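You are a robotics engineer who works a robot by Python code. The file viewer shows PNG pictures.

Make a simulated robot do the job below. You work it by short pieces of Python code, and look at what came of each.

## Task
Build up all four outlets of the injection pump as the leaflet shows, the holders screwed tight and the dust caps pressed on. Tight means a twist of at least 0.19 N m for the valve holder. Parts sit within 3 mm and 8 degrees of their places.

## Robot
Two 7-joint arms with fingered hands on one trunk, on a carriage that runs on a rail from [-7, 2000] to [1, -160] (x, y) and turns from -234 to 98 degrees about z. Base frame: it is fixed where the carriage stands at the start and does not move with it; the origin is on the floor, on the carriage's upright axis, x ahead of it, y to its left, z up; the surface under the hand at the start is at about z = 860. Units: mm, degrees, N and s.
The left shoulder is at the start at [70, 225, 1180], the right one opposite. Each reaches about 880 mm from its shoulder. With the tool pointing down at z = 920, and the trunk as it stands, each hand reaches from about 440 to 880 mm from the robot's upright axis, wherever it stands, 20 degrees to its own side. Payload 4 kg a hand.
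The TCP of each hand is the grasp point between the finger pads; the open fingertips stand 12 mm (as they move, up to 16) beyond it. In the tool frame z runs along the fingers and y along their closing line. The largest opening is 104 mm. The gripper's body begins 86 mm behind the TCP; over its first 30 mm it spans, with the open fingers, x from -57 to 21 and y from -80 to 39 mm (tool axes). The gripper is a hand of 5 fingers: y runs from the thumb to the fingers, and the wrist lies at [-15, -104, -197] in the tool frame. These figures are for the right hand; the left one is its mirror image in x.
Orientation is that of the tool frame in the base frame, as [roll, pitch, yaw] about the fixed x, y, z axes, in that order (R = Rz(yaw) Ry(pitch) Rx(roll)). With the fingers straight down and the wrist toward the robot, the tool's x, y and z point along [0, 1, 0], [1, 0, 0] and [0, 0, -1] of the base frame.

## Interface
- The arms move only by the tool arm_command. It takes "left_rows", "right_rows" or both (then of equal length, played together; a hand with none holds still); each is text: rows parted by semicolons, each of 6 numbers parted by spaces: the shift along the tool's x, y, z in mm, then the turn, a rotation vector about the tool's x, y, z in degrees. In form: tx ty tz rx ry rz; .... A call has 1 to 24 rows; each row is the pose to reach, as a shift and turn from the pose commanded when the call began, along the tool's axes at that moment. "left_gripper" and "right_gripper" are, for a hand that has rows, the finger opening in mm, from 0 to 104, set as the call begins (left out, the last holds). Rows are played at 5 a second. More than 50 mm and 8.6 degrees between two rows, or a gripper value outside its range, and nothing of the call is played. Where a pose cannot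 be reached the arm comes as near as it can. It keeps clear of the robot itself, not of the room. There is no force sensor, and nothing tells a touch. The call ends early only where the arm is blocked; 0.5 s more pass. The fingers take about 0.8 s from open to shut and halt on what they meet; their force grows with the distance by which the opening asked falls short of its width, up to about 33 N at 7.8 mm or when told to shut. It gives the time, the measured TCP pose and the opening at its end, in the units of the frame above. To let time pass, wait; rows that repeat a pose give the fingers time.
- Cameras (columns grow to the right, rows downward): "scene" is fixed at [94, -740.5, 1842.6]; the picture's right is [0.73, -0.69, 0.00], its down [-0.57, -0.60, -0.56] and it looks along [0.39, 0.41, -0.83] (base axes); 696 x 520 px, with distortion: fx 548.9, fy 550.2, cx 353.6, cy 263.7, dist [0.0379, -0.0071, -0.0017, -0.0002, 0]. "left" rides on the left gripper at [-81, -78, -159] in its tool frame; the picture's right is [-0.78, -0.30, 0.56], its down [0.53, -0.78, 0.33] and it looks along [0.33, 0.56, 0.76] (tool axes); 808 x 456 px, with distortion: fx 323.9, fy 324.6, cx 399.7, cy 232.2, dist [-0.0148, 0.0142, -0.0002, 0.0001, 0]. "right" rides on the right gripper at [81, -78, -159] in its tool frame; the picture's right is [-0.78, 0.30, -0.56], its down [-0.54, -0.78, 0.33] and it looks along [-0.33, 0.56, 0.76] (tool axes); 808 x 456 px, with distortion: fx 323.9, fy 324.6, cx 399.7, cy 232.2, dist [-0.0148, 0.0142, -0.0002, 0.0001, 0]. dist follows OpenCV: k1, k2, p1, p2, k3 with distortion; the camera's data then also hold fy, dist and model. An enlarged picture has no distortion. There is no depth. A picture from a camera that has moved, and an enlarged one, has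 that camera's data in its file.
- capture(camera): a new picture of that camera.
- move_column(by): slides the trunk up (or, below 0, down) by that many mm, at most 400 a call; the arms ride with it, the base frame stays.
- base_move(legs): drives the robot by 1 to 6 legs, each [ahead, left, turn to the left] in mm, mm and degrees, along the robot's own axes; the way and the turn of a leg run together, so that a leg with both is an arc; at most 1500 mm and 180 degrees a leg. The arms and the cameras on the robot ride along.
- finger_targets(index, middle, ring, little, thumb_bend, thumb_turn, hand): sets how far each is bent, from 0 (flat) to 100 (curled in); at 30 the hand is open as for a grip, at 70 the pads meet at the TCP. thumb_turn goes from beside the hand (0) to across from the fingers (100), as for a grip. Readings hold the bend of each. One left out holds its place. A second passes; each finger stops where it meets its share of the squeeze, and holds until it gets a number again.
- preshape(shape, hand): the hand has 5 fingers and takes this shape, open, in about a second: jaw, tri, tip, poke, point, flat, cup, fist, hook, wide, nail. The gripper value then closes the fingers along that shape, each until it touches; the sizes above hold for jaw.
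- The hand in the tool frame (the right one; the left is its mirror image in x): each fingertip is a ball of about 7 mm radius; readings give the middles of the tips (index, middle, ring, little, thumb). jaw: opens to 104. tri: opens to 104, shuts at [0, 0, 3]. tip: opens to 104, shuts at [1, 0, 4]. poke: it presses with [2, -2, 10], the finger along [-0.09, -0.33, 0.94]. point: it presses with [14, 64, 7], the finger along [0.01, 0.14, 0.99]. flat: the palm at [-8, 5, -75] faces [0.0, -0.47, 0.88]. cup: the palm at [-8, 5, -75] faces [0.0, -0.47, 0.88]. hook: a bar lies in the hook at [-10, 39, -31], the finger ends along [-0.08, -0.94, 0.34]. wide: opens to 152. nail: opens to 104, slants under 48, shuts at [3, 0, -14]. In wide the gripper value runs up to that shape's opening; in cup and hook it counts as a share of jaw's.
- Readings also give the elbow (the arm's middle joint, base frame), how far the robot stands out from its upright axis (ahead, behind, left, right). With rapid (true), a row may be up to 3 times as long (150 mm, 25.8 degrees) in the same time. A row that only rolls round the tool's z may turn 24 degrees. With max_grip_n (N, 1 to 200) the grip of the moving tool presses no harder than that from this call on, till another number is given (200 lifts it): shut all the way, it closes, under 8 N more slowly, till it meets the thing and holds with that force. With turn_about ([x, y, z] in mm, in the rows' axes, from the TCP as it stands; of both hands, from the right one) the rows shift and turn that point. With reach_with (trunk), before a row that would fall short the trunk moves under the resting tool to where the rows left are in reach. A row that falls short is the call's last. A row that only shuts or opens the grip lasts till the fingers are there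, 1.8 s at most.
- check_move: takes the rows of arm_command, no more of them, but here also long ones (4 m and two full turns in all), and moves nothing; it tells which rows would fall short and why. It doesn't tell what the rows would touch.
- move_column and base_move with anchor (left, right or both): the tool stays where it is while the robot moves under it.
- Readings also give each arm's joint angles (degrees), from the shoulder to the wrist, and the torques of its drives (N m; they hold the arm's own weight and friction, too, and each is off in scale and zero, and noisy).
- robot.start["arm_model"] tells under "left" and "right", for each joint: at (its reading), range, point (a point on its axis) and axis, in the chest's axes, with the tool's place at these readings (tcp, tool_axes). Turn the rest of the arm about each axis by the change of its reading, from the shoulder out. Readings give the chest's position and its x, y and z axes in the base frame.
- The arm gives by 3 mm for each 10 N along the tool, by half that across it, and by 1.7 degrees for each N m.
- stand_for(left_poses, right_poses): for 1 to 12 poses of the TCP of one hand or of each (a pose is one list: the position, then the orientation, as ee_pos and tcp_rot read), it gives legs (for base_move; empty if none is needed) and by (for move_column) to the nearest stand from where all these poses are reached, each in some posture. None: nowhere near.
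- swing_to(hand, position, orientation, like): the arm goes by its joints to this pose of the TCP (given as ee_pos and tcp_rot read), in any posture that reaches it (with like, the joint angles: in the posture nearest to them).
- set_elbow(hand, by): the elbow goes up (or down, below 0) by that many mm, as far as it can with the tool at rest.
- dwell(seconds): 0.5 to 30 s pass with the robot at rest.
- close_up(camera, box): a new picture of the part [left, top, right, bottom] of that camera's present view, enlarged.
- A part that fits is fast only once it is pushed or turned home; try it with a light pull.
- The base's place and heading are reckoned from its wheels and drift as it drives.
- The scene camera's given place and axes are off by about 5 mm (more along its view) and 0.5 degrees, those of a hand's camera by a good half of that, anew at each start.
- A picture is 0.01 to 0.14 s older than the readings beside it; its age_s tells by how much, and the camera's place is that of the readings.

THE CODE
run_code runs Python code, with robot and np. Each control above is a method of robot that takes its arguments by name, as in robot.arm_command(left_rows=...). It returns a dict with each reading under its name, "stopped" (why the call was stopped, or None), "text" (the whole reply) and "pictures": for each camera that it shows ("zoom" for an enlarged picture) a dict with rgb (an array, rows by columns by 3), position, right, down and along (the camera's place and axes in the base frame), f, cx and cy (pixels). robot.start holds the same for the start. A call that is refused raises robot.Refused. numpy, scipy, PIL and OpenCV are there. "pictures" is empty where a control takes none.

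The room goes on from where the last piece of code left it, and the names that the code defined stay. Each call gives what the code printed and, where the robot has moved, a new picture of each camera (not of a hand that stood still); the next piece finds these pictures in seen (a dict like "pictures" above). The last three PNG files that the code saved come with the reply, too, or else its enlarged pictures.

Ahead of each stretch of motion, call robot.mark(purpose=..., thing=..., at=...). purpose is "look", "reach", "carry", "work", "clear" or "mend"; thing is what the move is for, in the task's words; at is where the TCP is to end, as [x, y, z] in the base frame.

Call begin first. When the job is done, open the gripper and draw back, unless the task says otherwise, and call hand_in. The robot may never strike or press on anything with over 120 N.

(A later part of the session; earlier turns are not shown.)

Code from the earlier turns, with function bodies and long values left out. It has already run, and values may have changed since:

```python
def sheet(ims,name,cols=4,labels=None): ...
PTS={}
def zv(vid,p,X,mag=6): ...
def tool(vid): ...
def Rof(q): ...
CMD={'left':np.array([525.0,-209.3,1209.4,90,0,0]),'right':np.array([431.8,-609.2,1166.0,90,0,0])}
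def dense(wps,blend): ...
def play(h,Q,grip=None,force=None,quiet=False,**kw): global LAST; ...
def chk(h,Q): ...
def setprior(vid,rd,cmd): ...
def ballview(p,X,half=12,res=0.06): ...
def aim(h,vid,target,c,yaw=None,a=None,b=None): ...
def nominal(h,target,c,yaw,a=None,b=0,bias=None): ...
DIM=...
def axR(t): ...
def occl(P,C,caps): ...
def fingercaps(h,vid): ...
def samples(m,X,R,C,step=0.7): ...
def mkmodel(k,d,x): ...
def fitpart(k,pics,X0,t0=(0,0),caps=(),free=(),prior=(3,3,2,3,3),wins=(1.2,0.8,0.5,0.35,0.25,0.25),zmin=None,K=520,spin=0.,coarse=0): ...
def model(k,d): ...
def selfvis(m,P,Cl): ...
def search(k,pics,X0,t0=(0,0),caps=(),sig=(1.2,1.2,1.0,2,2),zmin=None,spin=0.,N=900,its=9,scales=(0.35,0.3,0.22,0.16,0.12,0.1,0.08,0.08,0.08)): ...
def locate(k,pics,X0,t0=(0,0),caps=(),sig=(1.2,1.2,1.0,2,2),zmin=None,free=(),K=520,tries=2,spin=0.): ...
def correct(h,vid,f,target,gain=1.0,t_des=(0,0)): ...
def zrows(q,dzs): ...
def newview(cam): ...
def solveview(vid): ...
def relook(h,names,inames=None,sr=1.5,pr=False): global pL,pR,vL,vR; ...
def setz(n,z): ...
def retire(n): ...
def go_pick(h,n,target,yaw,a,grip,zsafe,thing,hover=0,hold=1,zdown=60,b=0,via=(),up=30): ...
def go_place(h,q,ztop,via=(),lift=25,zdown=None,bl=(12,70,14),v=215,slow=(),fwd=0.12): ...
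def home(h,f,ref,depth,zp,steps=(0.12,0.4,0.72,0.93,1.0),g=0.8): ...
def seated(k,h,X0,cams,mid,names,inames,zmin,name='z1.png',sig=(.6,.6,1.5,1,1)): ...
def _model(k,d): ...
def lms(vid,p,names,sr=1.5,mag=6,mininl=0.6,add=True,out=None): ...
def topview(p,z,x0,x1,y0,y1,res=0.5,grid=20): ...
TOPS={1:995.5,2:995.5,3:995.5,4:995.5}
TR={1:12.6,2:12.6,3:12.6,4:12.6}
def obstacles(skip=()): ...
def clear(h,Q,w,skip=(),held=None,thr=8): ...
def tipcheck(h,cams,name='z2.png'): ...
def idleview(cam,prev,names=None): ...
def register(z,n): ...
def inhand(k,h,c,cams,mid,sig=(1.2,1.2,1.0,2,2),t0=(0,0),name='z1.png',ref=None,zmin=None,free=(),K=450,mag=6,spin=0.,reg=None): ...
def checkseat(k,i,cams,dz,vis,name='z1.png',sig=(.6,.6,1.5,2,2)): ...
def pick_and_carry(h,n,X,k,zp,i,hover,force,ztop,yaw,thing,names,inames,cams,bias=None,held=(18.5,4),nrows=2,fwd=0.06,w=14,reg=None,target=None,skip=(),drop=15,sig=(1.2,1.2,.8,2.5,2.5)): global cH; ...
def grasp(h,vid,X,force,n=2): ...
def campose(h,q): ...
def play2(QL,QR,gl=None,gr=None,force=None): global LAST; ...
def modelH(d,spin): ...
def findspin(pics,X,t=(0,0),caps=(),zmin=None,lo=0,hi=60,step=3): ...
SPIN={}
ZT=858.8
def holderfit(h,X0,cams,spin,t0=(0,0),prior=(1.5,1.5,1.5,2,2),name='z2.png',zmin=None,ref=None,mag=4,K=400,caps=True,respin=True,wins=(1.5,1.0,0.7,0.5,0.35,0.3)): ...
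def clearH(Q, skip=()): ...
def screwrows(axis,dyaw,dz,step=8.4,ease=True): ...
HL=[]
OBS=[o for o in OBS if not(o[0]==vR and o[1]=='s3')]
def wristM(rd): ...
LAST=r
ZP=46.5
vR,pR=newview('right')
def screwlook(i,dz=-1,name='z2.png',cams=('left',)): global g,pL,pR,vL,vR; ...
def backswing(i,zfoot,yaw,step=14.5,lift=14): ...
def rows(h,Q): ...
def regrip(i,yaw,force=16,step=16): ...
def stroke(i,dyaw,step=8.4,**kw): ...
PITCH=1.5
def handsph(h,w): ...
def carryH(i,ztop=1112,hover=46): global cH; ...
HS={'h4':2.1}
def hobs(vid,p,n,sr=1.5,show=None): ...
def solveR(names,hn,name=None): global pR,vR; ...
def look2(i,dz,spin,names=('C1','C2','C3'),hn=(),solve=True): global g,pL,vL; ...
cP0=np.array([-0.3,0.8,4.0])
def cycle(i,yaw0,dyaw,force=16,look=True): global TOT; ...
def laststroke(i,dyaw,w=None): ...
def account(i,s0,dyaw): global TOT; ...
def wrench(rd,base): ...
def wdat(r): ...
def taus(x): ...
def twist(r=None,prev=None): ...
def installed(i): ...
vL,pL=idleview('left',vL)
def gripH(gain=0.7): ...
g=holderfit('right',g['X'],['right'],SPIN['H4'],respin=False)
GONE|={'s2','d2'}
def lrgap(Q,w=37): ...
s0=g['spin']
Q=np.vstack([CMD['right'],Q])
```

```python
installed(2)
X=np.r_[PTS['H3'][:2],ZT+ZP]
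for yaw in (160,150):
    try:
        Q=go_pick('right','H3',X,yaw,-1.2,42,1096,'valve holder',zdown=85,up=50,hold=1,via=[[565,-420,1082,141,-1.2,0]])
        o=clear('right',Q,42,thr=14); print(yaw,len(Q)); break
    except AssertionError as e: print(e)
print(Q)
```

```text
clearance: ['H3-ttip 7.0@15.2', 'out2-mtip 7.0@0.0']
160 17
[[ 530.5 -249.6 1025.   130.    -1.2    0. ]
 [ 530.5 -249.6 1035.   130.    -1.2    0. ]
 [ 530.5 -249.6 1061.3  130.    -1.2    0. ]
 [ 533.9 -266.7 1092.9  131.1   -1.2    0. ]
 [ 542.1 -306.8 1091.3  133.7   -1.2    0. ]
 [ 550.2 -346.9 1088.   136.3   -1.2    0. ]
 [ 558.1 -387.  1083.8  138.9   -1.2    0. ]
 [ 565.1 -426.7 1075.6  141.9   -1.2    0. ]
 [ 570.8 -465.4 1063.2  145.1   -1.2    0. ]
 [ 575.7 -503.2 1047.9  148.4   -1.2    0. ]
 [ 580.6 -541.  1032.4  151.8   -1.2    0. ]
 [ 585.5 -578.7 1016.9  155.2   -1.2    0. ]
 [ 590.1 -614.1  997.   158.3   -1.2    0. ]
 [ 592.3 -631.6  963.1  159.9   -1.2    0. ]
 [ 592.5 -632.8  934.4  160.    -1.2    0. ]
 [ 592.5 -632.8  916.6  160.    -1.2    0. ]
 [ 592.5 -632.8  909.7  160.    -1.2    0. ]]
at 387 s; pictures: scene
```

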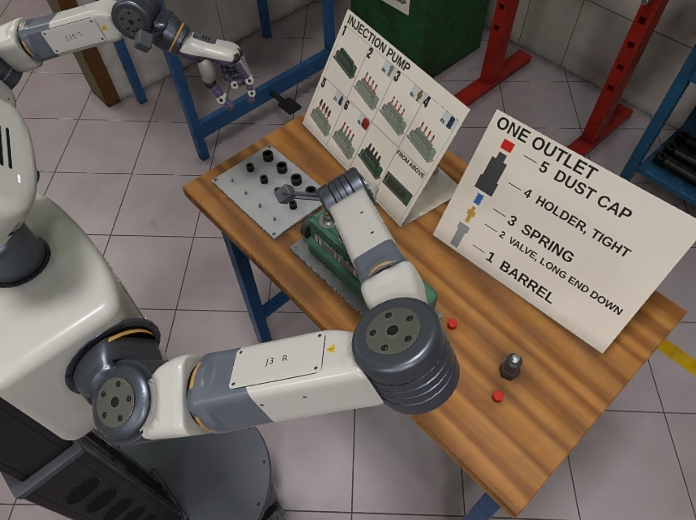

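```python
Q=go_pick('right','H3',X,152,-1.2,42,1096,'valve holder',zdown=85,up=50,hold=1,via=[[565,-420,1082,139,-1.2,0]]); o=clear('right',Q,42,thr=14)
robot.mark(purpose='reach',thing='valve holder',at=Q[-1,:3].tolist())
r=play('right',Q,grip=42,force=16)
solveR(['C1','C2','C3','C4'],[])
T,Rt=tool(vR); _,pS=newview('scene')
gH=holderfit('right',np.r_[PTS['H3'][:2],ZT],['right'],SPIN['H3'],respin=False)
print('holder in tool',Rt.T@(gH['X']+[0,0,ZP]-T))
vL,pL=idleview('left',vL); lms(vL,pL,['s1','C1','d1'],sr=1.0); print(solveview(vL))
g1=holderfit('right',PTS['o2']+[0,0,-9.46],['left','scene'],HS['h2'],ref=PTS['o2'],respin=False,caps=False,prior=(.1,.1,1.0,.1,.1),name='z1.png')
```

```text
clearance: ['H3-ttip 7.0@15.2', 'out2-mtip 7.0@0.0']
t 391.7 n 17 stop None cmd [ 592.4 -632.8  909.7  152.    -1.2    0. ] err [-0.8  0.8 -0.9] [-0.   0.  -0.1] w 43.3 [7.8, 28.0, 3.9] [0.7, -28.9, 2.6] chest [-0.2, -157.3, 1183.0]
['R162 C2 r8.46 i0.82', 'R162 C3 r8.45 i0.81', 'R162 C4 r8.47 i1.00'] {'C2': 0.5, 'C3': 0.1, 'C4': 1.2} true-cmd [-1.1  0.5 -0.2]
inl [0.85] tilt [-0.05 -0.18] spin 50.4 off [-0.26 -0.2   0.28] sd [0.09 0.05 0.2  0.05 0.08 0.22]
holder in tool [-1.1  0.5  3.9]
{'s1': 0.3, 'C1': 0.2, 'd1': 0.2}
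inl [0.79 0.84] tilt [-0.03 -0.08] spin 18.3 off [-0.05 -0.05 -9.45] sd [0.03 0.04 0.03 0.05 0.04 0.15]
at 392 s; pictures: scene, right, z2.png, z1.png
```

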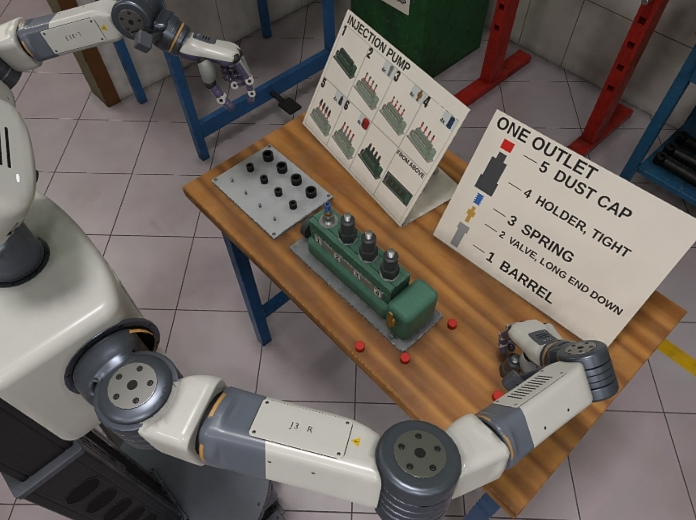

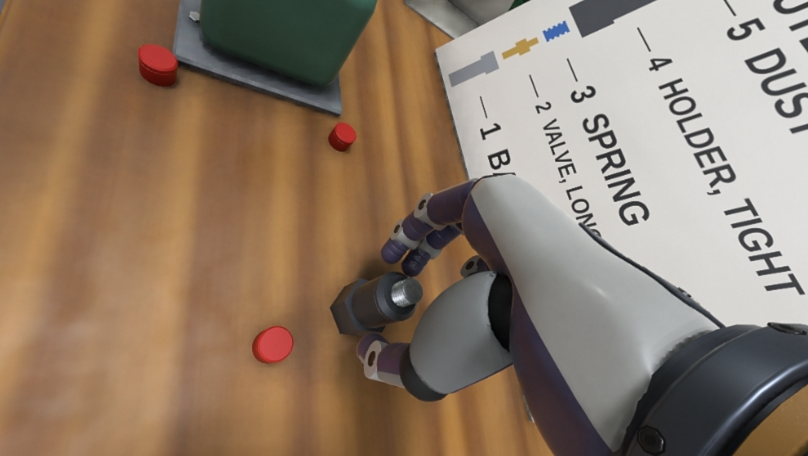

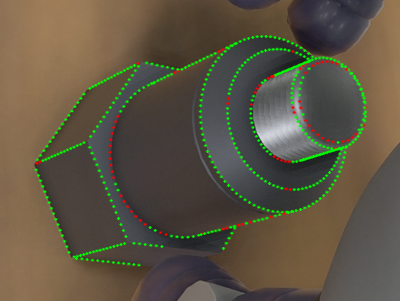

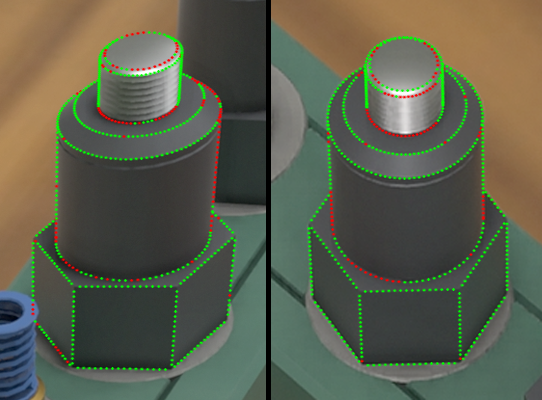

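```python
print(DIM['C'])
ims=[]
for n in ('C2','C3','C4'):
    ims.append(zv(vR,pR,PTS[n]-[0,0,7],6)['rgb'])
ims.append(zv(vL,pL,PTS['C1']-[0,0,7],6)['rgb'])
sheet(ims,'z1.png',2)
```

```text
{'L': 15.0, 'r': 9.4, 'ch': 0.9}
at 392 s; pictures: z1.png
```

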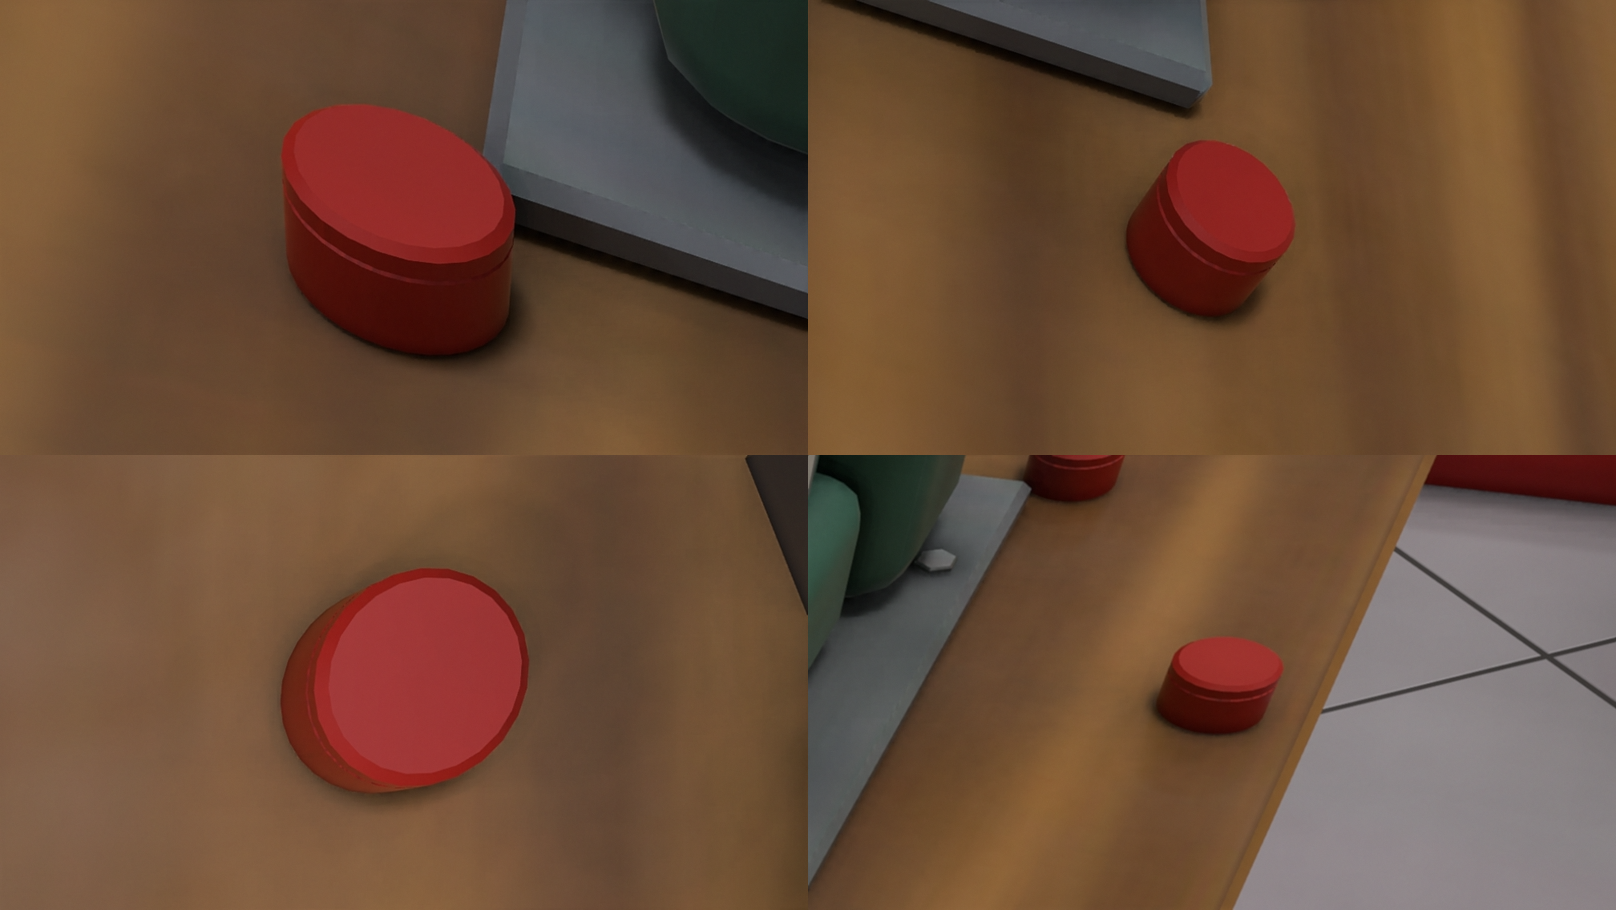

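```python
ims=[]
for n in ('C2','C3','C4'):
    z=zv(vR,pR,PTS[n]-[0,0,7],6); zs=zv('S',pS,PTS[n]-[0,0,7],10)
    pics=[z,zs] if n!='C4' else [z]
    f=locate('C',pics,PTS[n]-[0,0,15],sig=(.6,.6,.6,.1,.1),free=('L','r','ch'),K=330)
    with np.printoptions(precision=2): print(n,f['X'],PTS[n],f['dims'],f['inl'],f['sd'])
    ims+=f['ims']
sheet(ims,'z1.png',3)
```

```text
C2 [ 466.31 -479.76  858.28] [ 466.41 -479.79  873.79] {'L': np.float64(15.22), 'r': np.float64(9.46), 'ch': np.float64(1.0)} [0.94, 0.8] [ 0.02  0.04  0.09  0.05  0.05 10.    0.09  0.02  0.03]
C3 [ 589.36 -493.07  859.15] [ 589.28 -493.12  873.79] {'L': np.float64(14.53), 'r': np.float64(9.46), 'ch': np.float64(1.0)} [0.94, 0.96] [ 0.04  0.04  0.11  0.05  0.05 10.    0.09  0.02  0.03]
C4 [ 536.33 -650.07  859.07] [ 535.95 -650.03  873.79] {'L': np.float64(14.54), 'r': np.float64(9.48), 'ch': np.float64(1.0)} [1.0] [ 0.09  0.03  0.29  0.05  0.05 10.    0.25  0.03  0.03]
at 392 s; pictures: z1.png
```

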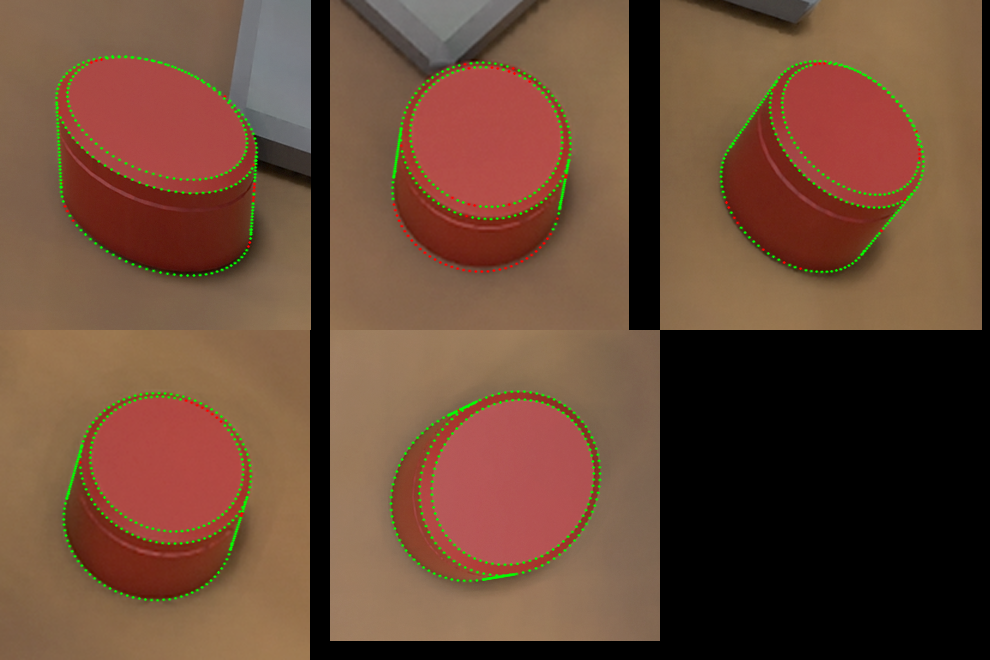

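```python
DIM['C'].update(L=14.6,r=9.47,ch=1.0); HS['h2']=18.3
g=gH
r=play('right',[CMD['right']],grip=0,force=16); print(r['right_fingertips']); retire('H3')
solveR(['C2','C3','C4'],[]); T,Rt=tool(vR)
g=holderfit('right',g['X'],['right'],SPIN['H3'],respin=False); print('foot in tool',Rt.T@(g['X']-T))
Q=carryH(1); print(len(Q),lrgap(Q,22)); print(Q)
```

```text
t 393.4 n 1 stop None cmd [ 592.4 -632.8  909.7  152.    -1.2    0. ] err [-0.7  0.9 -0.6] [-0.   0.  -0.2] w 22.1 [9.4, 16.8, 4.3] [-0.5, -19.3, 3.9] chest [-0.1, -157.2, 1182.9]
[[9.4, 16.8, 4.3], [-9.5, 16.8, 3.3], [-25.7, -7.7, -62.0], [-35.6, -7.7, -67.4], [-0.5, -19.3, 3.9]]
['R164 C2 r8.45 i0.83', 'R164 C3 r8.45 i0.82', 'R164 C4 r8.46 i1.00'] {'C2': 0.8, 'C3': 0.5, 'C4': 0.9} true-cmd [-0.7  0.7  0.2]
inl [0.86] tilt [-0.05 -0.19] spin 50.5 off [-0.55 -0.61 -0.15] sd [0.1  0.06 0.21 0.05 0.09 0.22]
foot in tool [-0.6 -1.6 50.9]
clearance: []
holder gaps []
21 (160.2, 'cmcp', 'idip', 268.0)
[[ 592.4 -632.8  920.3  152.    -1.2    0. ]
 [ 592.4 -632.7  948.   152.    -1.2    0. ]
 [ 591.  -622.9  987.5  154.6   -1.2    0. ]
 [ 587.6 -598.3 1021.1  161.1   -1.2    0. ]
 [ 584.  -571.5 1053.2  168.1   -1.2    0. ]
 [ 580.2 -543.8 1084.1  175.4   -1.2    0. ]
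 [ 576.1 -514.3 1103.   183.2   -1.2    0. ]
 [ 572.  -484.7 1110.9  190.9   -1.2    0. ]
 [ 568.  -455.2 1112.   198.7   -1.2    0. ]
 [ 563.9 -425.6 1112.   206.5   -1.2    0. ]
 [ 559.8 -396.1 1112.   214.3   -1.2    0. ]
 [ 555.8 -366.5 1112.   222.    -1.2    0. ]
 [ 551.7 -337.  1112.   229.8   -1.2    0. ]
 [ 547.7 -307.4 1112.   237.6   -1.2    0. ]
 [ 543.6 -277.9 1112.   245.3   -1.2    0. ]
 [ 539.6 -248.6 1112.   253.    -1.2    0. ]
 [ 536.1 -223.6 1112.   259.6   -1.2    0. ]
 [ 533.4 -203.9 1111.1  264.8   -1.2    0. ]
 [ 531.8 -192.3 1098.1  267.9   -1.2    0. ]
 [ 531.8 -191.7 1085.4  268.    -1.2    0. ]
 [ 531.8 -191.7 1080.2  268.    -1.2    0. ]]
at 393 s; pictures: scene, right, z2.png
```

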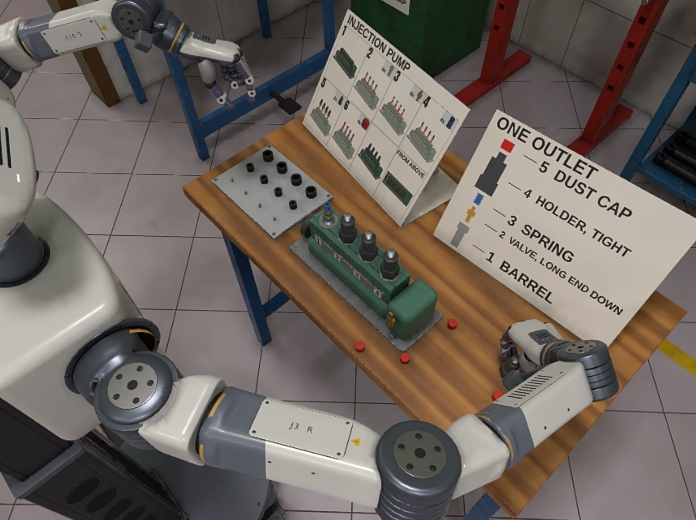

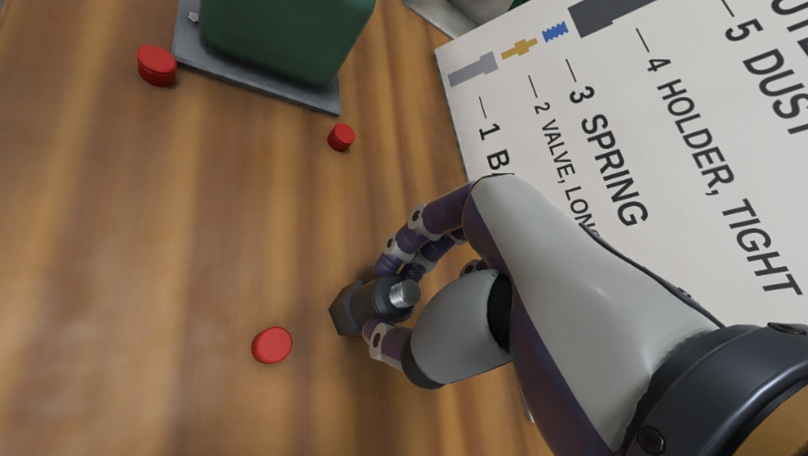

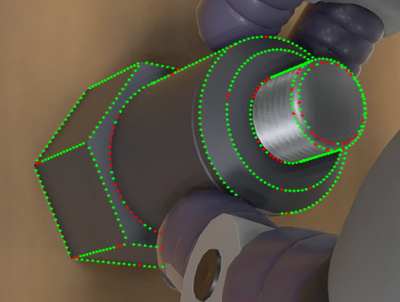

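```python
cH=np.array([-1.0,-1.7,50.7])
q=nominal('right',PTS['o1']+[0,0,46],cH,268,a=-1.2,b=0,bias=np.zeros(3))
Q=go_place('right',q,1112,lift=70,bl=(35,55,20),fwd=0.25); clear('right',Q,22,thr=12); clearH(Q)
robot.mark(purpose='carry',thing='valve holder',at=(Q[-1,:3]-[0,0,50]).tolist())
r=play('right',Q); print(r['right_fingertips'],r['right_joint angles'])
GONE|={'s1'}
G=look2(1,45.5,(SPIN['H3']+116.2)%60,names=('C1',),hn=['h2','h3','h4'])
T,Rt=tool(vR); print('foot in tool',Rt.T@(G[0]['X']-T),cH)
```

```text
clearance: []
holder gaps []
t 398.2 n 21 stop None cmd [ 530.5 -192.2 1080.8  268.    -1.2    0. ] err [ 0.7  1.9 -1.2] [-0.  -0.2 -0. ] w 20.4 [7.6, 15.0, 4.0] [-1.2, -19.8, 2.0] chest [0.2, -156.1, 1179.6]
[[7.6, 15.0, 4.0], [-9.5, 16.8, 3.3], [-25.6, -5.2, -66.6], [-36.7, -4.9, -70.2], [-1.2, -19.8, 2.0]] [108.4, 4.1, -110.2, 51.7, 144.6, -113.2, -129.0]
['h2 i0.88', 'h3 i0.81', 'h4 i0.86', 'R165 C1 r8.48 i0.69'] {'h2m': 0.7, 'h3m': 0.4, 'h4m': 0.4, 'C1': 0.3} true-cmd [0.5 0.7 0.2]
{'C1': 0.3}
inl [0.82] tilt [ 0.3  -1.05] spin 48.2 off [ 1.32  1.49 45.43] sd [0.08 0.08 0.21 0.08 0.07 0.2 ]
   pinch off [ 0.5  1.2 91.9]
inl [0.67] tilt [ 0.11 -1.25] spin 48.1 off [ 1.2   1.49 45.41] sd [0.13 0.29 0.29 0.14 0.08 0.17]
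   pinch off [ 0.2  1.4 91.9]
foot in tool [-1.7 -2.3 51.5] [-1.  -1.7 50.7]
at 398 s; pictures: scene, right, z1.png, z2.png
```

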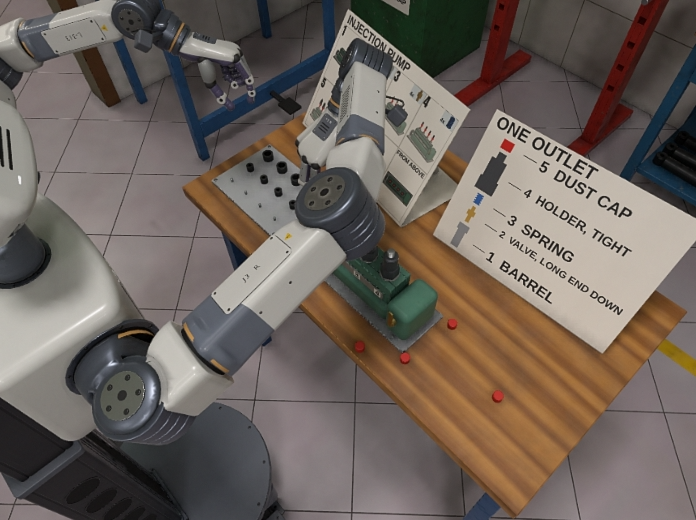

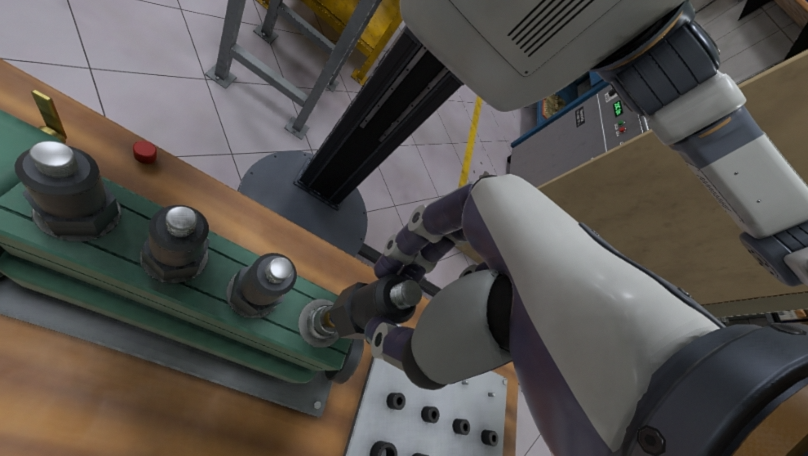

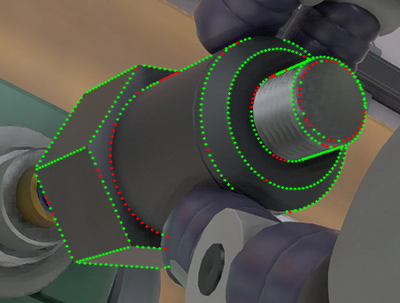

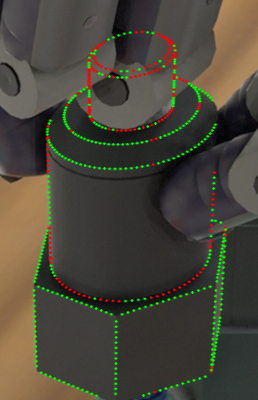

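```python
f=dict(X=(G[0]['X']+G[1]['X'])/2,t=(G[0]['t']+G[1]['t'])/2)
q,c=correct('right',vR,f,PTS['o1']+[0,0,45.4],gain=0.9); q[:2]+=[-0.2,0.2]; print(q-CMD['right'])
Q=zrows(q,np.array([0.02,0.15,0.42,0.7,0.92,1.0])*(2.5-45.4))
r=play('right',Q)
G=look2(1,2.5,48.2,names=('C1',),hn=['h2','h3','h4'])
```

```text
[-0.5 -1.1  0.   0.  -1.   0.2]
t 399.8 n 6 stop None cmd [ 530.  -193.3 1037.9  268.    -2.2    0.2] err [0.1 0.7 0.2] [ 0.  -0.1 -0. ] w 20.3 [7.6, 15.0, 4.0] [0.6, -19.3, 2.2] chest [0.4, -155.9, 1179.3]
['h2 i0.91', 'h3 i0.86', 'h4 i0.85', 'R167 C1 r8.61 i0.64'] {'h2m': 0.3, 'h3m': 0.4, 'h4m': 0.3, 'C1': 0.7} true-cmd [0.1 0.  0.8]
{'C1': 0.1}
inl [0.83] tilt [-0.06  0.14] spin 46.9 off [-0.64 -0.95  2.98] sd [0.08 0.08 0.21 0.08 0.07 0.21]
   pinch off [-0.5 -0.9 49.5]
inl [0.56] tilt [-0.15 -0.08] spin 46.7 off [-0.66 -0.8   3.29] sd [0.17 0.36 0.44 0.16 0.1  0.19]
   pinch off [-0.7 -0.7 49.8]
at 400 s; pictures: scene, right, z1.png, z2.png
```

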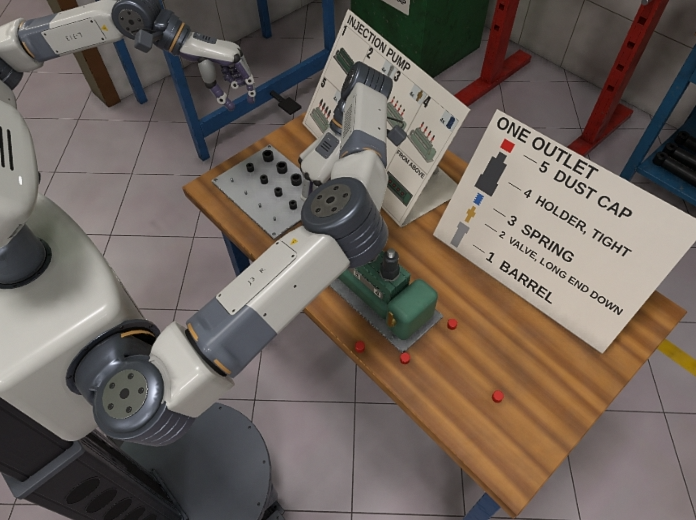

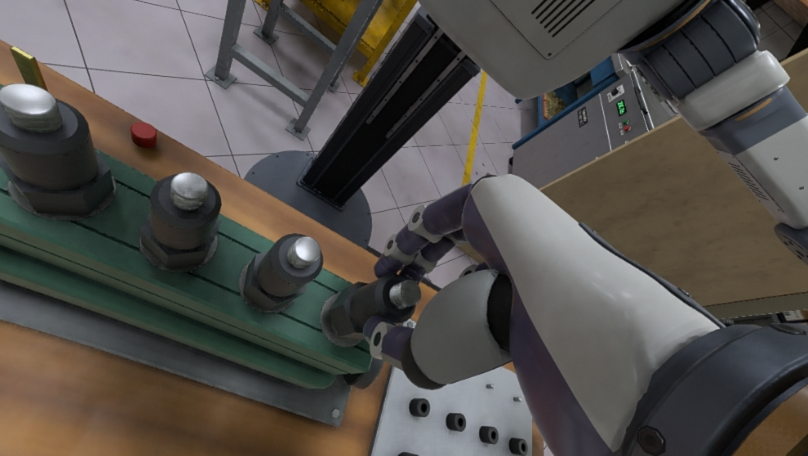

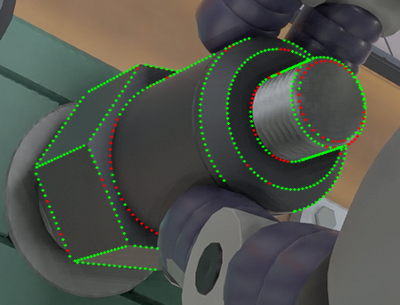

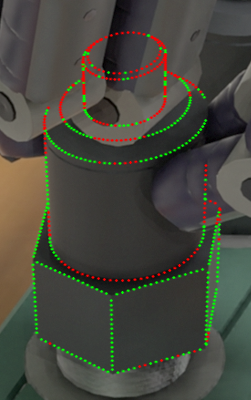

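```python
q=CMD['right'].copy(); q[:2]+=[0.6,0.45]
Q=zrows(q,np.array([0.05,0.3,0.7,1.0])*(-5-3.1))
r=play('right',Q)
G=look2(1,-3.3,46.8,names=('C1',),hn=['h2','h3','h4']); print(wristM(LAST))
T,Rt=tool(vR); print('pinch in tool',Rt.T@(G[0]['X']+[0,0,ZP]-T))
for dy in (-280,-290,-296):
    Q=screwrows(PTS['o1'],dy,dy/360*PITCH,abs(dy)/22.9); print(dy,len(Q),chk('right',Q)[:130],lrgap(Q)); clear('right',Q,20,skip=('out1',),thr=12)
```

```text
t 400.9 n 4 stop None cmd [ 530.6 -192.8 1029.8  268.    -2.2    0.2] err [0.  1.9 0.4] [ 0.  -0.2 -0. ] w 20.4 [7.6, 15.0, 4.0] [0.6, -19.3, 2.2] chest [-0.1, -155.5, 1179.4]
['h2 i0.92', 'h3 i0.86', 'h4 i0.87', 'R169 C1 r8.57 i0.70'] {'h2m': 1.1, 'h3m': 0.2, 'h4m': 0.6, 'C1': 0.8} true-cmd [0.1 0.3 2. ]
{'C1': 0.1}
inl [0.85] tilt [ 0.01 -0.1 ] spin 46.8 off [ 0.04 -0.05 -3.75] sd [0.08 0.08 0.21 0.08 0.07 0.21]
   pinch off [-0.  -0.1 42.7]
inl [0.55] tilt [ 0.05 -0.22] spin 46.7 off [-0.14  0.06 -3.27] sd [0.17 0.36 0.45 0.17 0.1  0.2 ]
   pinch off [-0.3  0.  43.2]
(array([-0.7,  0.2, -0.1]), np.float64(-0.04138502754196496))
pinch in tool [-1.3 -0.7  4.9]
-280 24 every row is in reach
right fingertips at the last pose, as now bent (base frame): [[536.0, -207.0, 1025.0], [519.0, -204.0, 1025. (54.6, 'wrist', 'ipip', -12.0)
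clearance: ['out2-tdip 10.6@7.6']
-290 24 every row is in reach
right fingertips at the last pose, as now bent (base frame): [[533.0, -207.0, 1025.0], [517.0, -202.0, 1025. (55.3, 'wrist', 'ipip', -15.69565217391306)
clearance: ['out2-tdip 10.6@7.4']
-296 24 every row is in reach
right fingertips at the last pose, as now bent (base frame): [[532.0, -207.0, 1025.0], [516.0, -200.0, 1025. (54.8, 'wrist', 'ipip', -8.69565217391306)
clearance: ['out2-tdip 10.6@7.4']
at 401 s; pictures: scene, right, z1.png, z2.png
```

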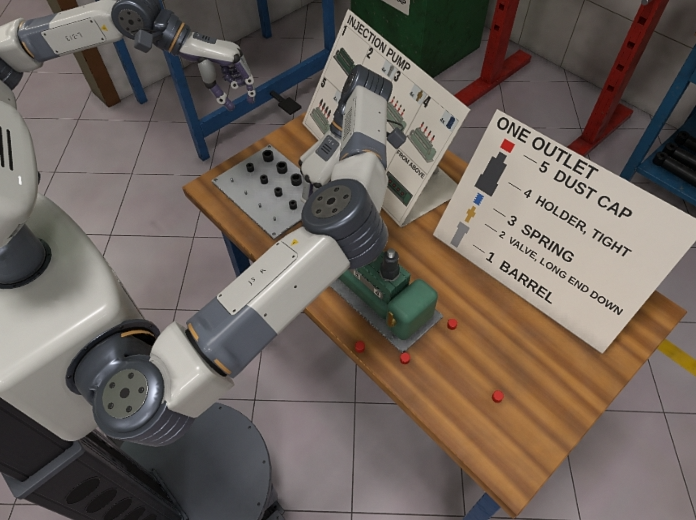

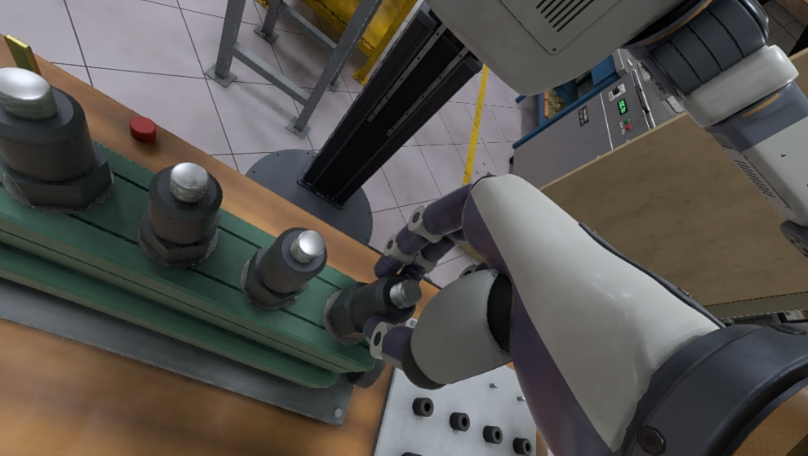

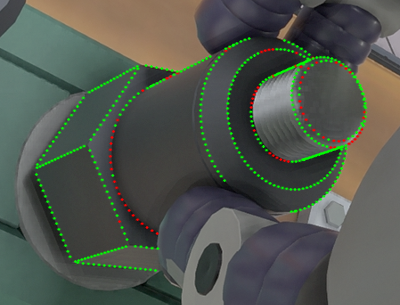

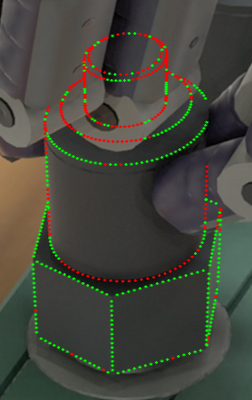

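```python
GONE|={'s1','d1'}; TOPS[1]=1050; TR[1]=14
cP=np.array([-0.9,-0.2,4.0]); s0=46.8; TOT=0
r=stroke(1,-278,278/22.9); cP=cP0.copy()
g['X'][2]=PTS['o1'][2]-3.35; account(1,s0,278)
Q=backswing(1,g['X'][2],268,16); o=clear('right',Q,37,skip=('out1',),thr=8); print(lrgap(Q))
if abs(g['X'][2]-PTS['o1'][2]-(-3.35-TOT/240))<0.4 and all(float(s.split()[1].split('@')[0])>2 for s in o): cycle(1,268,278)
```

```text
t 406.4 n 24 stop None cmd [ 532.1 -191.4 1028.6  -10.    -2.2    0.2] err [0.2 0.7 1.6] [-0.4 -0.5 -0.1] w 20.7 [7.6, 15.0, 4.0] [-0.1, -18.7, 3.0] chest [-1.9, -156.5, 1178.8]
inl [0.8] tilt [-0.11 -0.02] spin 10.4 off [ 0.11 -0.01 -4.85] sd [0.06 0.09 0.12 0.08 0.05 0.21]
yaw -10.0 read -10.1 spin-yaw 20.4 M [-0.42  0.35 -0.12] tau 0.04 tips [7.6, 15.0, 4.0] [-9.5, 16.8, 3.3] [-0.1, -18.7, 3.0] [111.0, -1.8, -113.7, 71.8, 107.8, -113.4, 164.9]
slip 1.6 total 276.4 [-0.46, -0.31, 0.12]
clearance: ['nip2-imid 7.6@0.0', 'out2-idip 3.0@0.0']
(55.6, 'wrist', 'ipip', -10.0)
t 411.9 n 22 stop None cmd [ 532.1 -191.5 1029.7  268.    -1.2    0. ] err [0.2 0.8 0. ] [ 0.2 -0.1  0.1] w 38.1 [8.7, 27.0, 3.8] [0.4, -25.5, 3.4] chest [-0.2, -157.0, 1184.7]
23.8 [8.2, 16.3, 2.9] [-9.3, 17.9, 3.8] [-0.1, -19.1, 1.6] [95.0, 6.8, -92.1, 54.2, 126.1, -115.1, -123.2]
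t 418.7 n 24 stop None cmd [ 531.6 -190.4 1028.5  -10.    -1.2    0. ] err [ 0.3 -0.2  1.9] [ 0.  -0.5  0.1] w 22.3 [8.2, 16.3, 2.9] [-0.3, -17.8, 2.5] chest [-1.0, -157.4, 1186.9]
inl [0.73] tilt [-0.11 -0.  ] spin 36.4 off [ 0.09 -0.01 -6.27] sd [0.05 0.09 0.12 0.07 0.05 0.2 ]
yaw -10.0 read -9.9 spin-yaw 46.4 M [-0.65  0.76 -0.32] tau 0.02 tips [8.2, 16.3, 2.9] [-9.0, 17.2, 4.4] [-0.3, -17.8, 2.5] [111.2, -1.4, -114.7, 72.9, 108.8, -110.9, 165.1]
slip 3.9 total 550.4
at 419 s; pictures: scene, right, z2.png
```

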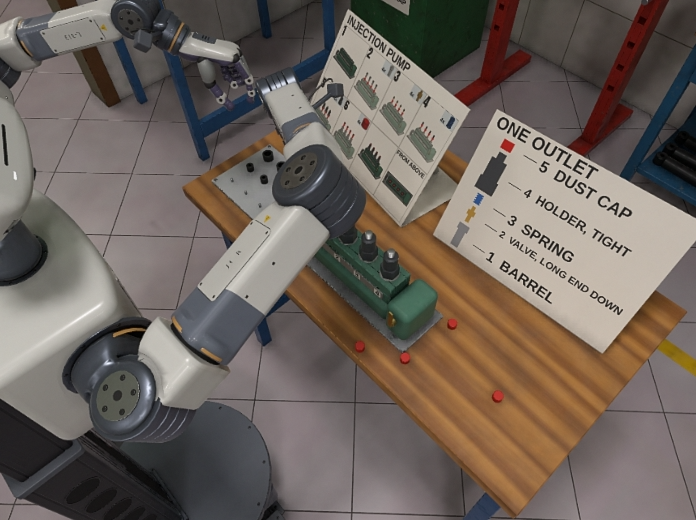

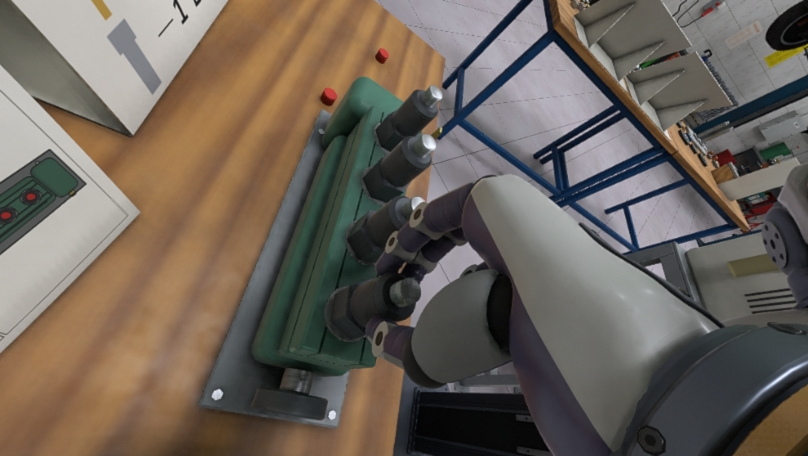

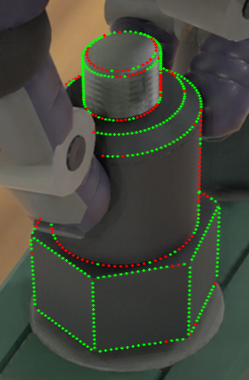

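```python
GONE-={'d1'}
def screwlook(i,dz=-1,name='z2.png',cams=('left',)):
    global g,vL,pL,vR,pR
    vL,pL=idleview('left',vL); out=([],[]); OBS[:]=[o for o in OBS if o[0]!=vL]
    lms(vL,pL,['C1','C2','d1'],sr=1.2,mininl=0.35,out=out); e=solveview(vL); print(out[1],e)
    vR,pR=newview('right')
    X0=PTS['o%d'%i].copy(); X0[2]=g['X'][2]+dz
    g=holderfit('right',X0,list(cams),0,ref=PTS['o%d'%i],respin=True,K=380,prior=(.1,.1,2.0,.1,.1),name=name)
    ft=LAST['right_fingertips']; Mt,tau=wristM(LAST)
    with np.printoptions(precision=2): print('yaw',CMD['right'][3],'read',LAST['right_tcp_rot'][2],'M',Mt,'tau %.2f'%tau,'tips',ft[0],ft[1],ft[4],LAST['right_joint angles'])
    HL.append((i,CMD['right'][3],g['spin'],g['X'][2]-PTS['o%d'%i][2]))
screwlook(1,0.3); print('expected',-3.35-TOT/240)
if abs(g['X'][2]-PTS['o1'][2]-(-3.35-TOT/240))<0.5:
    cycle(1,268,278)
    if abs(g['X'][2]-PTS['o1'][2]-(-3.35-TOT/240))<0.5: cycle(1,268,278)
```

```text
['L173 C1 r8.48 i0.70', 'L173 C2 r8.52 i0.80', 'L173 d1 r19.59 i0.55'] {'C1': 0.6, 'C2': 0.8, 'd1': 0.9}
inl [0.74] tilt [-0.13 -0.04] spin 36.4 off [ 0.05 -0.09 -5.53] sd [0.05 0.09 0.12 0.08 0.05 0.2 ]
yaw -10.0 read -9.9 M [-0.65  0.76 -0.32] tau 0.02 tips [8.2, 16.3, 2.9] [-9.0, 17.2, 4.4] [-0.3, -17.8, 2.5] [111.2, -1.4, -114.7, 72.9, 108.8, -110.9, 165.1]
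expected -5.643512017631493
t 424.2 n 22 stop None cmd [ 532.1 -191.5 1029.   268.    -1.2    0. ] err [-1.2  3.   0.7] [ 0.1 -0.  -0. ] w 39.0 [7.8, 25.8, 3.6] [0.0, -27.2, 3.3] chest [-0.7, -156.9, 1187.0]
21.4 [8.8, 18.3, 3.7] [-8.7, 16.9, 4.4] [0.3, -18.2, 2.2] [94.1, 6.6, -90.9, 53.9, 125.0, -115.3, -122.7]
t 430.9 n 24 stop None cmd [ 531.6 -190.4 1027.9  -10.    -1.2    0. ] err [-1.6  0.6  0.3] [-0.3 -0.4  0.3] w 19.6 [8.3, 16.2, 4.2] [-1.3, -18.6, 3.3] chest [-0.8, -156.5, 1185.3]
['L175 C1 r8.50 i0.71', 'L175 C2 r8.69 i0.38', 'L175 d1 r19.60 i0.50'] {'C1': 0.6, 'C2': 0.6, 'd1': 0.1}
inl [0.75] tilt [-0.06 -0.09] spin 0.6 off [ 0.01 -0.08 -6.5 ] sd [0.05 0.09 0.12 0.08 0.05 0.22]
yaw -10.0 read -9.7 M [-0.89  0.8  -0.4 ] tau -0.05 tips [8.3, 16.2, 4.2] [-10.2, 15.7, 4.7] [-1.3, -18.6, 3.3] [112.1, -1.7, -115.9, 73.1, 109.8, -110.3, 164.6]
slip 2.3 total 826.2
t 436.4 n 22 stop None cmd [ 532.1 -191.5 1028.   268.    -1.2    0. ] err [-0.1  1.4  0.6] [0.1 0.1 0.2] w 37.1 [8.3, 26.5, 3.4] [0.3, -27.3, 2.1] chest [-1.0, -156.2, 1185.9]
20.3 [8.5, 16.4, 3.4] [-9.0, 17.0, 3.6] [0.1, -17.7, 3.1] [94.7, 6.5, -92.3, 53.7, 126.0, -115.1, -123.4]
t 443.2 n 24 stop None cmd [ 531.6 -190.4 1026.9  -10.    -1.2    0. ] err [-0.1 -0.  -1.3] [-0.1 -0.3 -0. ] w 19.5 [9.2, 16.7, 3.7] [-0.6, -18.2, 3.2] chest [0.0, -157.3, 1185.5]
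['L177 C1 r8.46 i0.75', 'L177 C2 r8.49 i0.85', 'L177 d1 r19.56 i0.52'] {'C1': 0.4, 'C2': 0.4, 'd1': 0.4}
inl [0.76] tilt [-0.07 -0.09] spin 28.7 off [ 0.05 -0.04 -7.7 ] sd [0.05 0.09 0.12 0.08 0.05 0.22]
yaw -10.0 read -10.0 M [-0.65  0.85 -0.33] tau 0.06 tips [9.2, 16.7, 3.7] [-8.0, 16.7, 4.1] [-0.6, -18.2, 3.2] [111.3, -1.5, -115.0, 72.8, 109.2, -110.9, 165.0]
slip 6.0 total 1098.2
at 443 s; pictures: scene, z2.png
```

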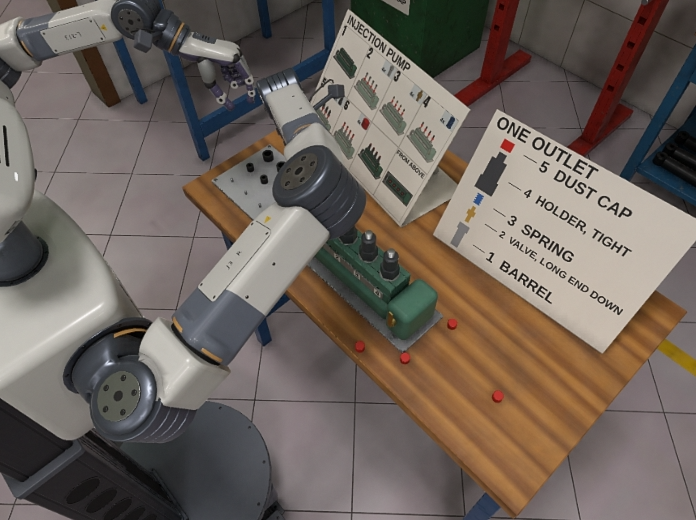

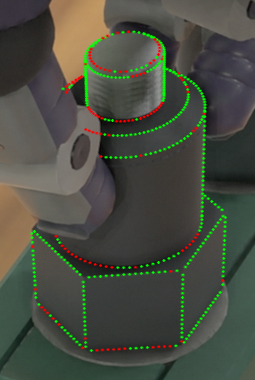

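```python
cycle(1,268,278)
regrip(1,218,force=24); print('twist %.2f'%twist())
```

```text
t 448.8 n 22 stop None cmd [ 532.1 -191.5 1026.8  268.    -1.2    0. ] err [0.4 1.9 0.1] [ 0.1 -0.   0.1] w 36.3 [9.2, 26.0, 4.1] [-0.2, -26.7, 3.0] chest [-1.0, -156.0, 1181.4]
19.9 [9.6, 16.6, 3.6] [-8.8, 16.9, 4.2] [0.2, -17.4, 2.9] [95.2, 6.3, -93.0, 53.4, 126.6, -114.9, -123.7]
t 455.1 n 24 stop None cmd [ 531.6 -190.4 1025.7  -10.    -1.2    0. ] err [-0.7  0.9 -1.2] [-0.4 -0.2  0.1] w 18.0 [8.7, 15.7, 4.7] [-1.5, -18.9, 1.7] chest [0.5, -157.3, 1183.3]
['L179 C1 r8.50 i0.72', 'L179 C2 r8.53 i0.78', 'L179 d1 r19.60 i0.56'] {'C1': 0.3, 'C2': 0.5, 'd1': 0.2}
inl [0.78] tilt [-0.02 -0.09] spin 56.2 off [ 0.03 -0.01 -8.74] sd [0.06 0.09 0.12 0.08 0.06 0.25]
yaw -10.0 read -9.9 M [-0.52  0.68 -0.22] tau 0.09 tips [8.7, 15.7, 4.7] [-9.6, 16.5, 4.0] [-1.5, -18.9, 1.7] [112.3, -2.2, -116.7, 72.7, 110.4, -110.0, 164.5]
slip 5.5 total 1370.7
t 460.1 n 19 stop None cmd [ 531.5 -192.1 1025.8  218.    -1.2    0. ] err [0.5 1.5 0.1] [-0.2  0.1  0.1] w 37.0 [9.4, 25.9, 3.8] [-0.3, -27.1, 3.4] chest [-0.6, -155.6, 1185.0]
19.6 [9.0, 18.3, 4.5] [-7.9, 18.1, 3.3] [-0.6, -17.9, 3.1] [94.6, 23.3, -91.3, 73.1, 131.2, -84.2, -79.4]
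twist -0.05
at 462 s; pictures: scene, right, z2.png
```

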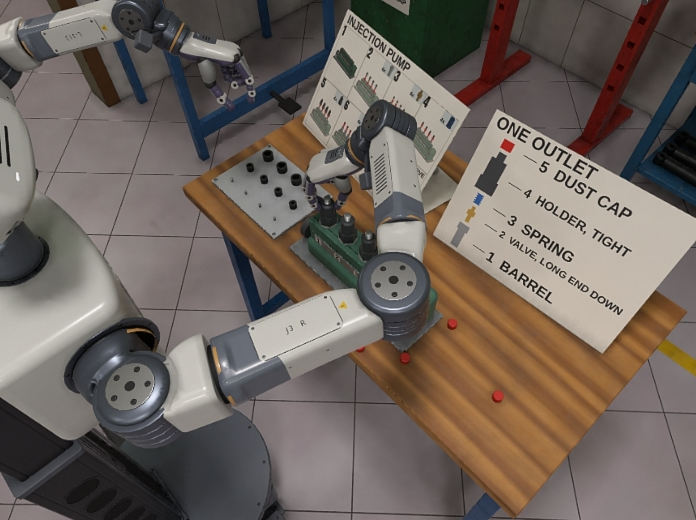

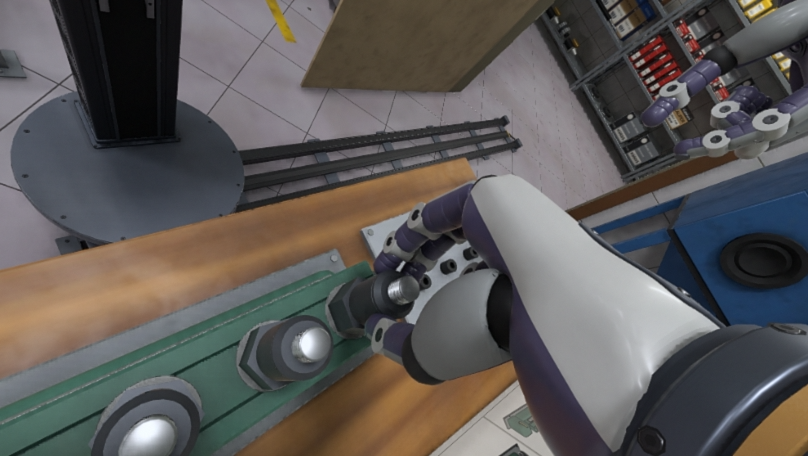

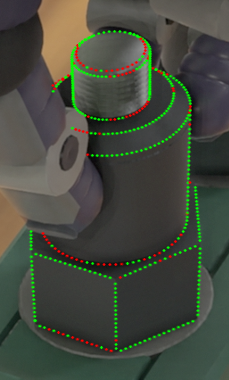

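```python
s0=g['spin']
laststroke(1,80,w=[.5,1,1,1,1,.8,.65,.55,.45,.3]); print('twist %.2f'%twist()); account(1,s0,80)
```

```text
t 464.3 n 10 stop None cmd [ 530.4 -191.6 1025.5  138.    -1.2    0. ] err [-1.   0.6  0.7] [0.5 0.1 0.3] w 16.6 [11.0, 15.2, 4.2] [-5.5, -17.7, 2.4] chest [0.1, -158.0, 1185.7]
twist 0.29
['L181 C1 r8.49 i0.83', 'L181 C2 r8.51 i0.75', 'L181 d1 r19.60 i0.58'] {'C1': 0.3, 'C2': 0.4, 'd1': 0.3}
inl [0.76] tilt [-0.05 -0.08] spin 57.5 off [-0.05 -0.07 -9.02] sd [0.06 0.09 0.12 0.08 0.06 0.29]
yaw 138.0 read 138.3 M [-1.45  0.48  0.14] tau 0.28 tips [11.0, 15.2, 4.2] [-9.4, 17.8, 3.3] [-5.5, -17.7, 2.4] [115.4, 34.9, -115.3, 109.8, 87.8, -38.9, 30.7]
slip 21.4 total 1429.3 [0.01, 1.4, 0.4]
at 464 s; pictures: scene, right, z2.png
```

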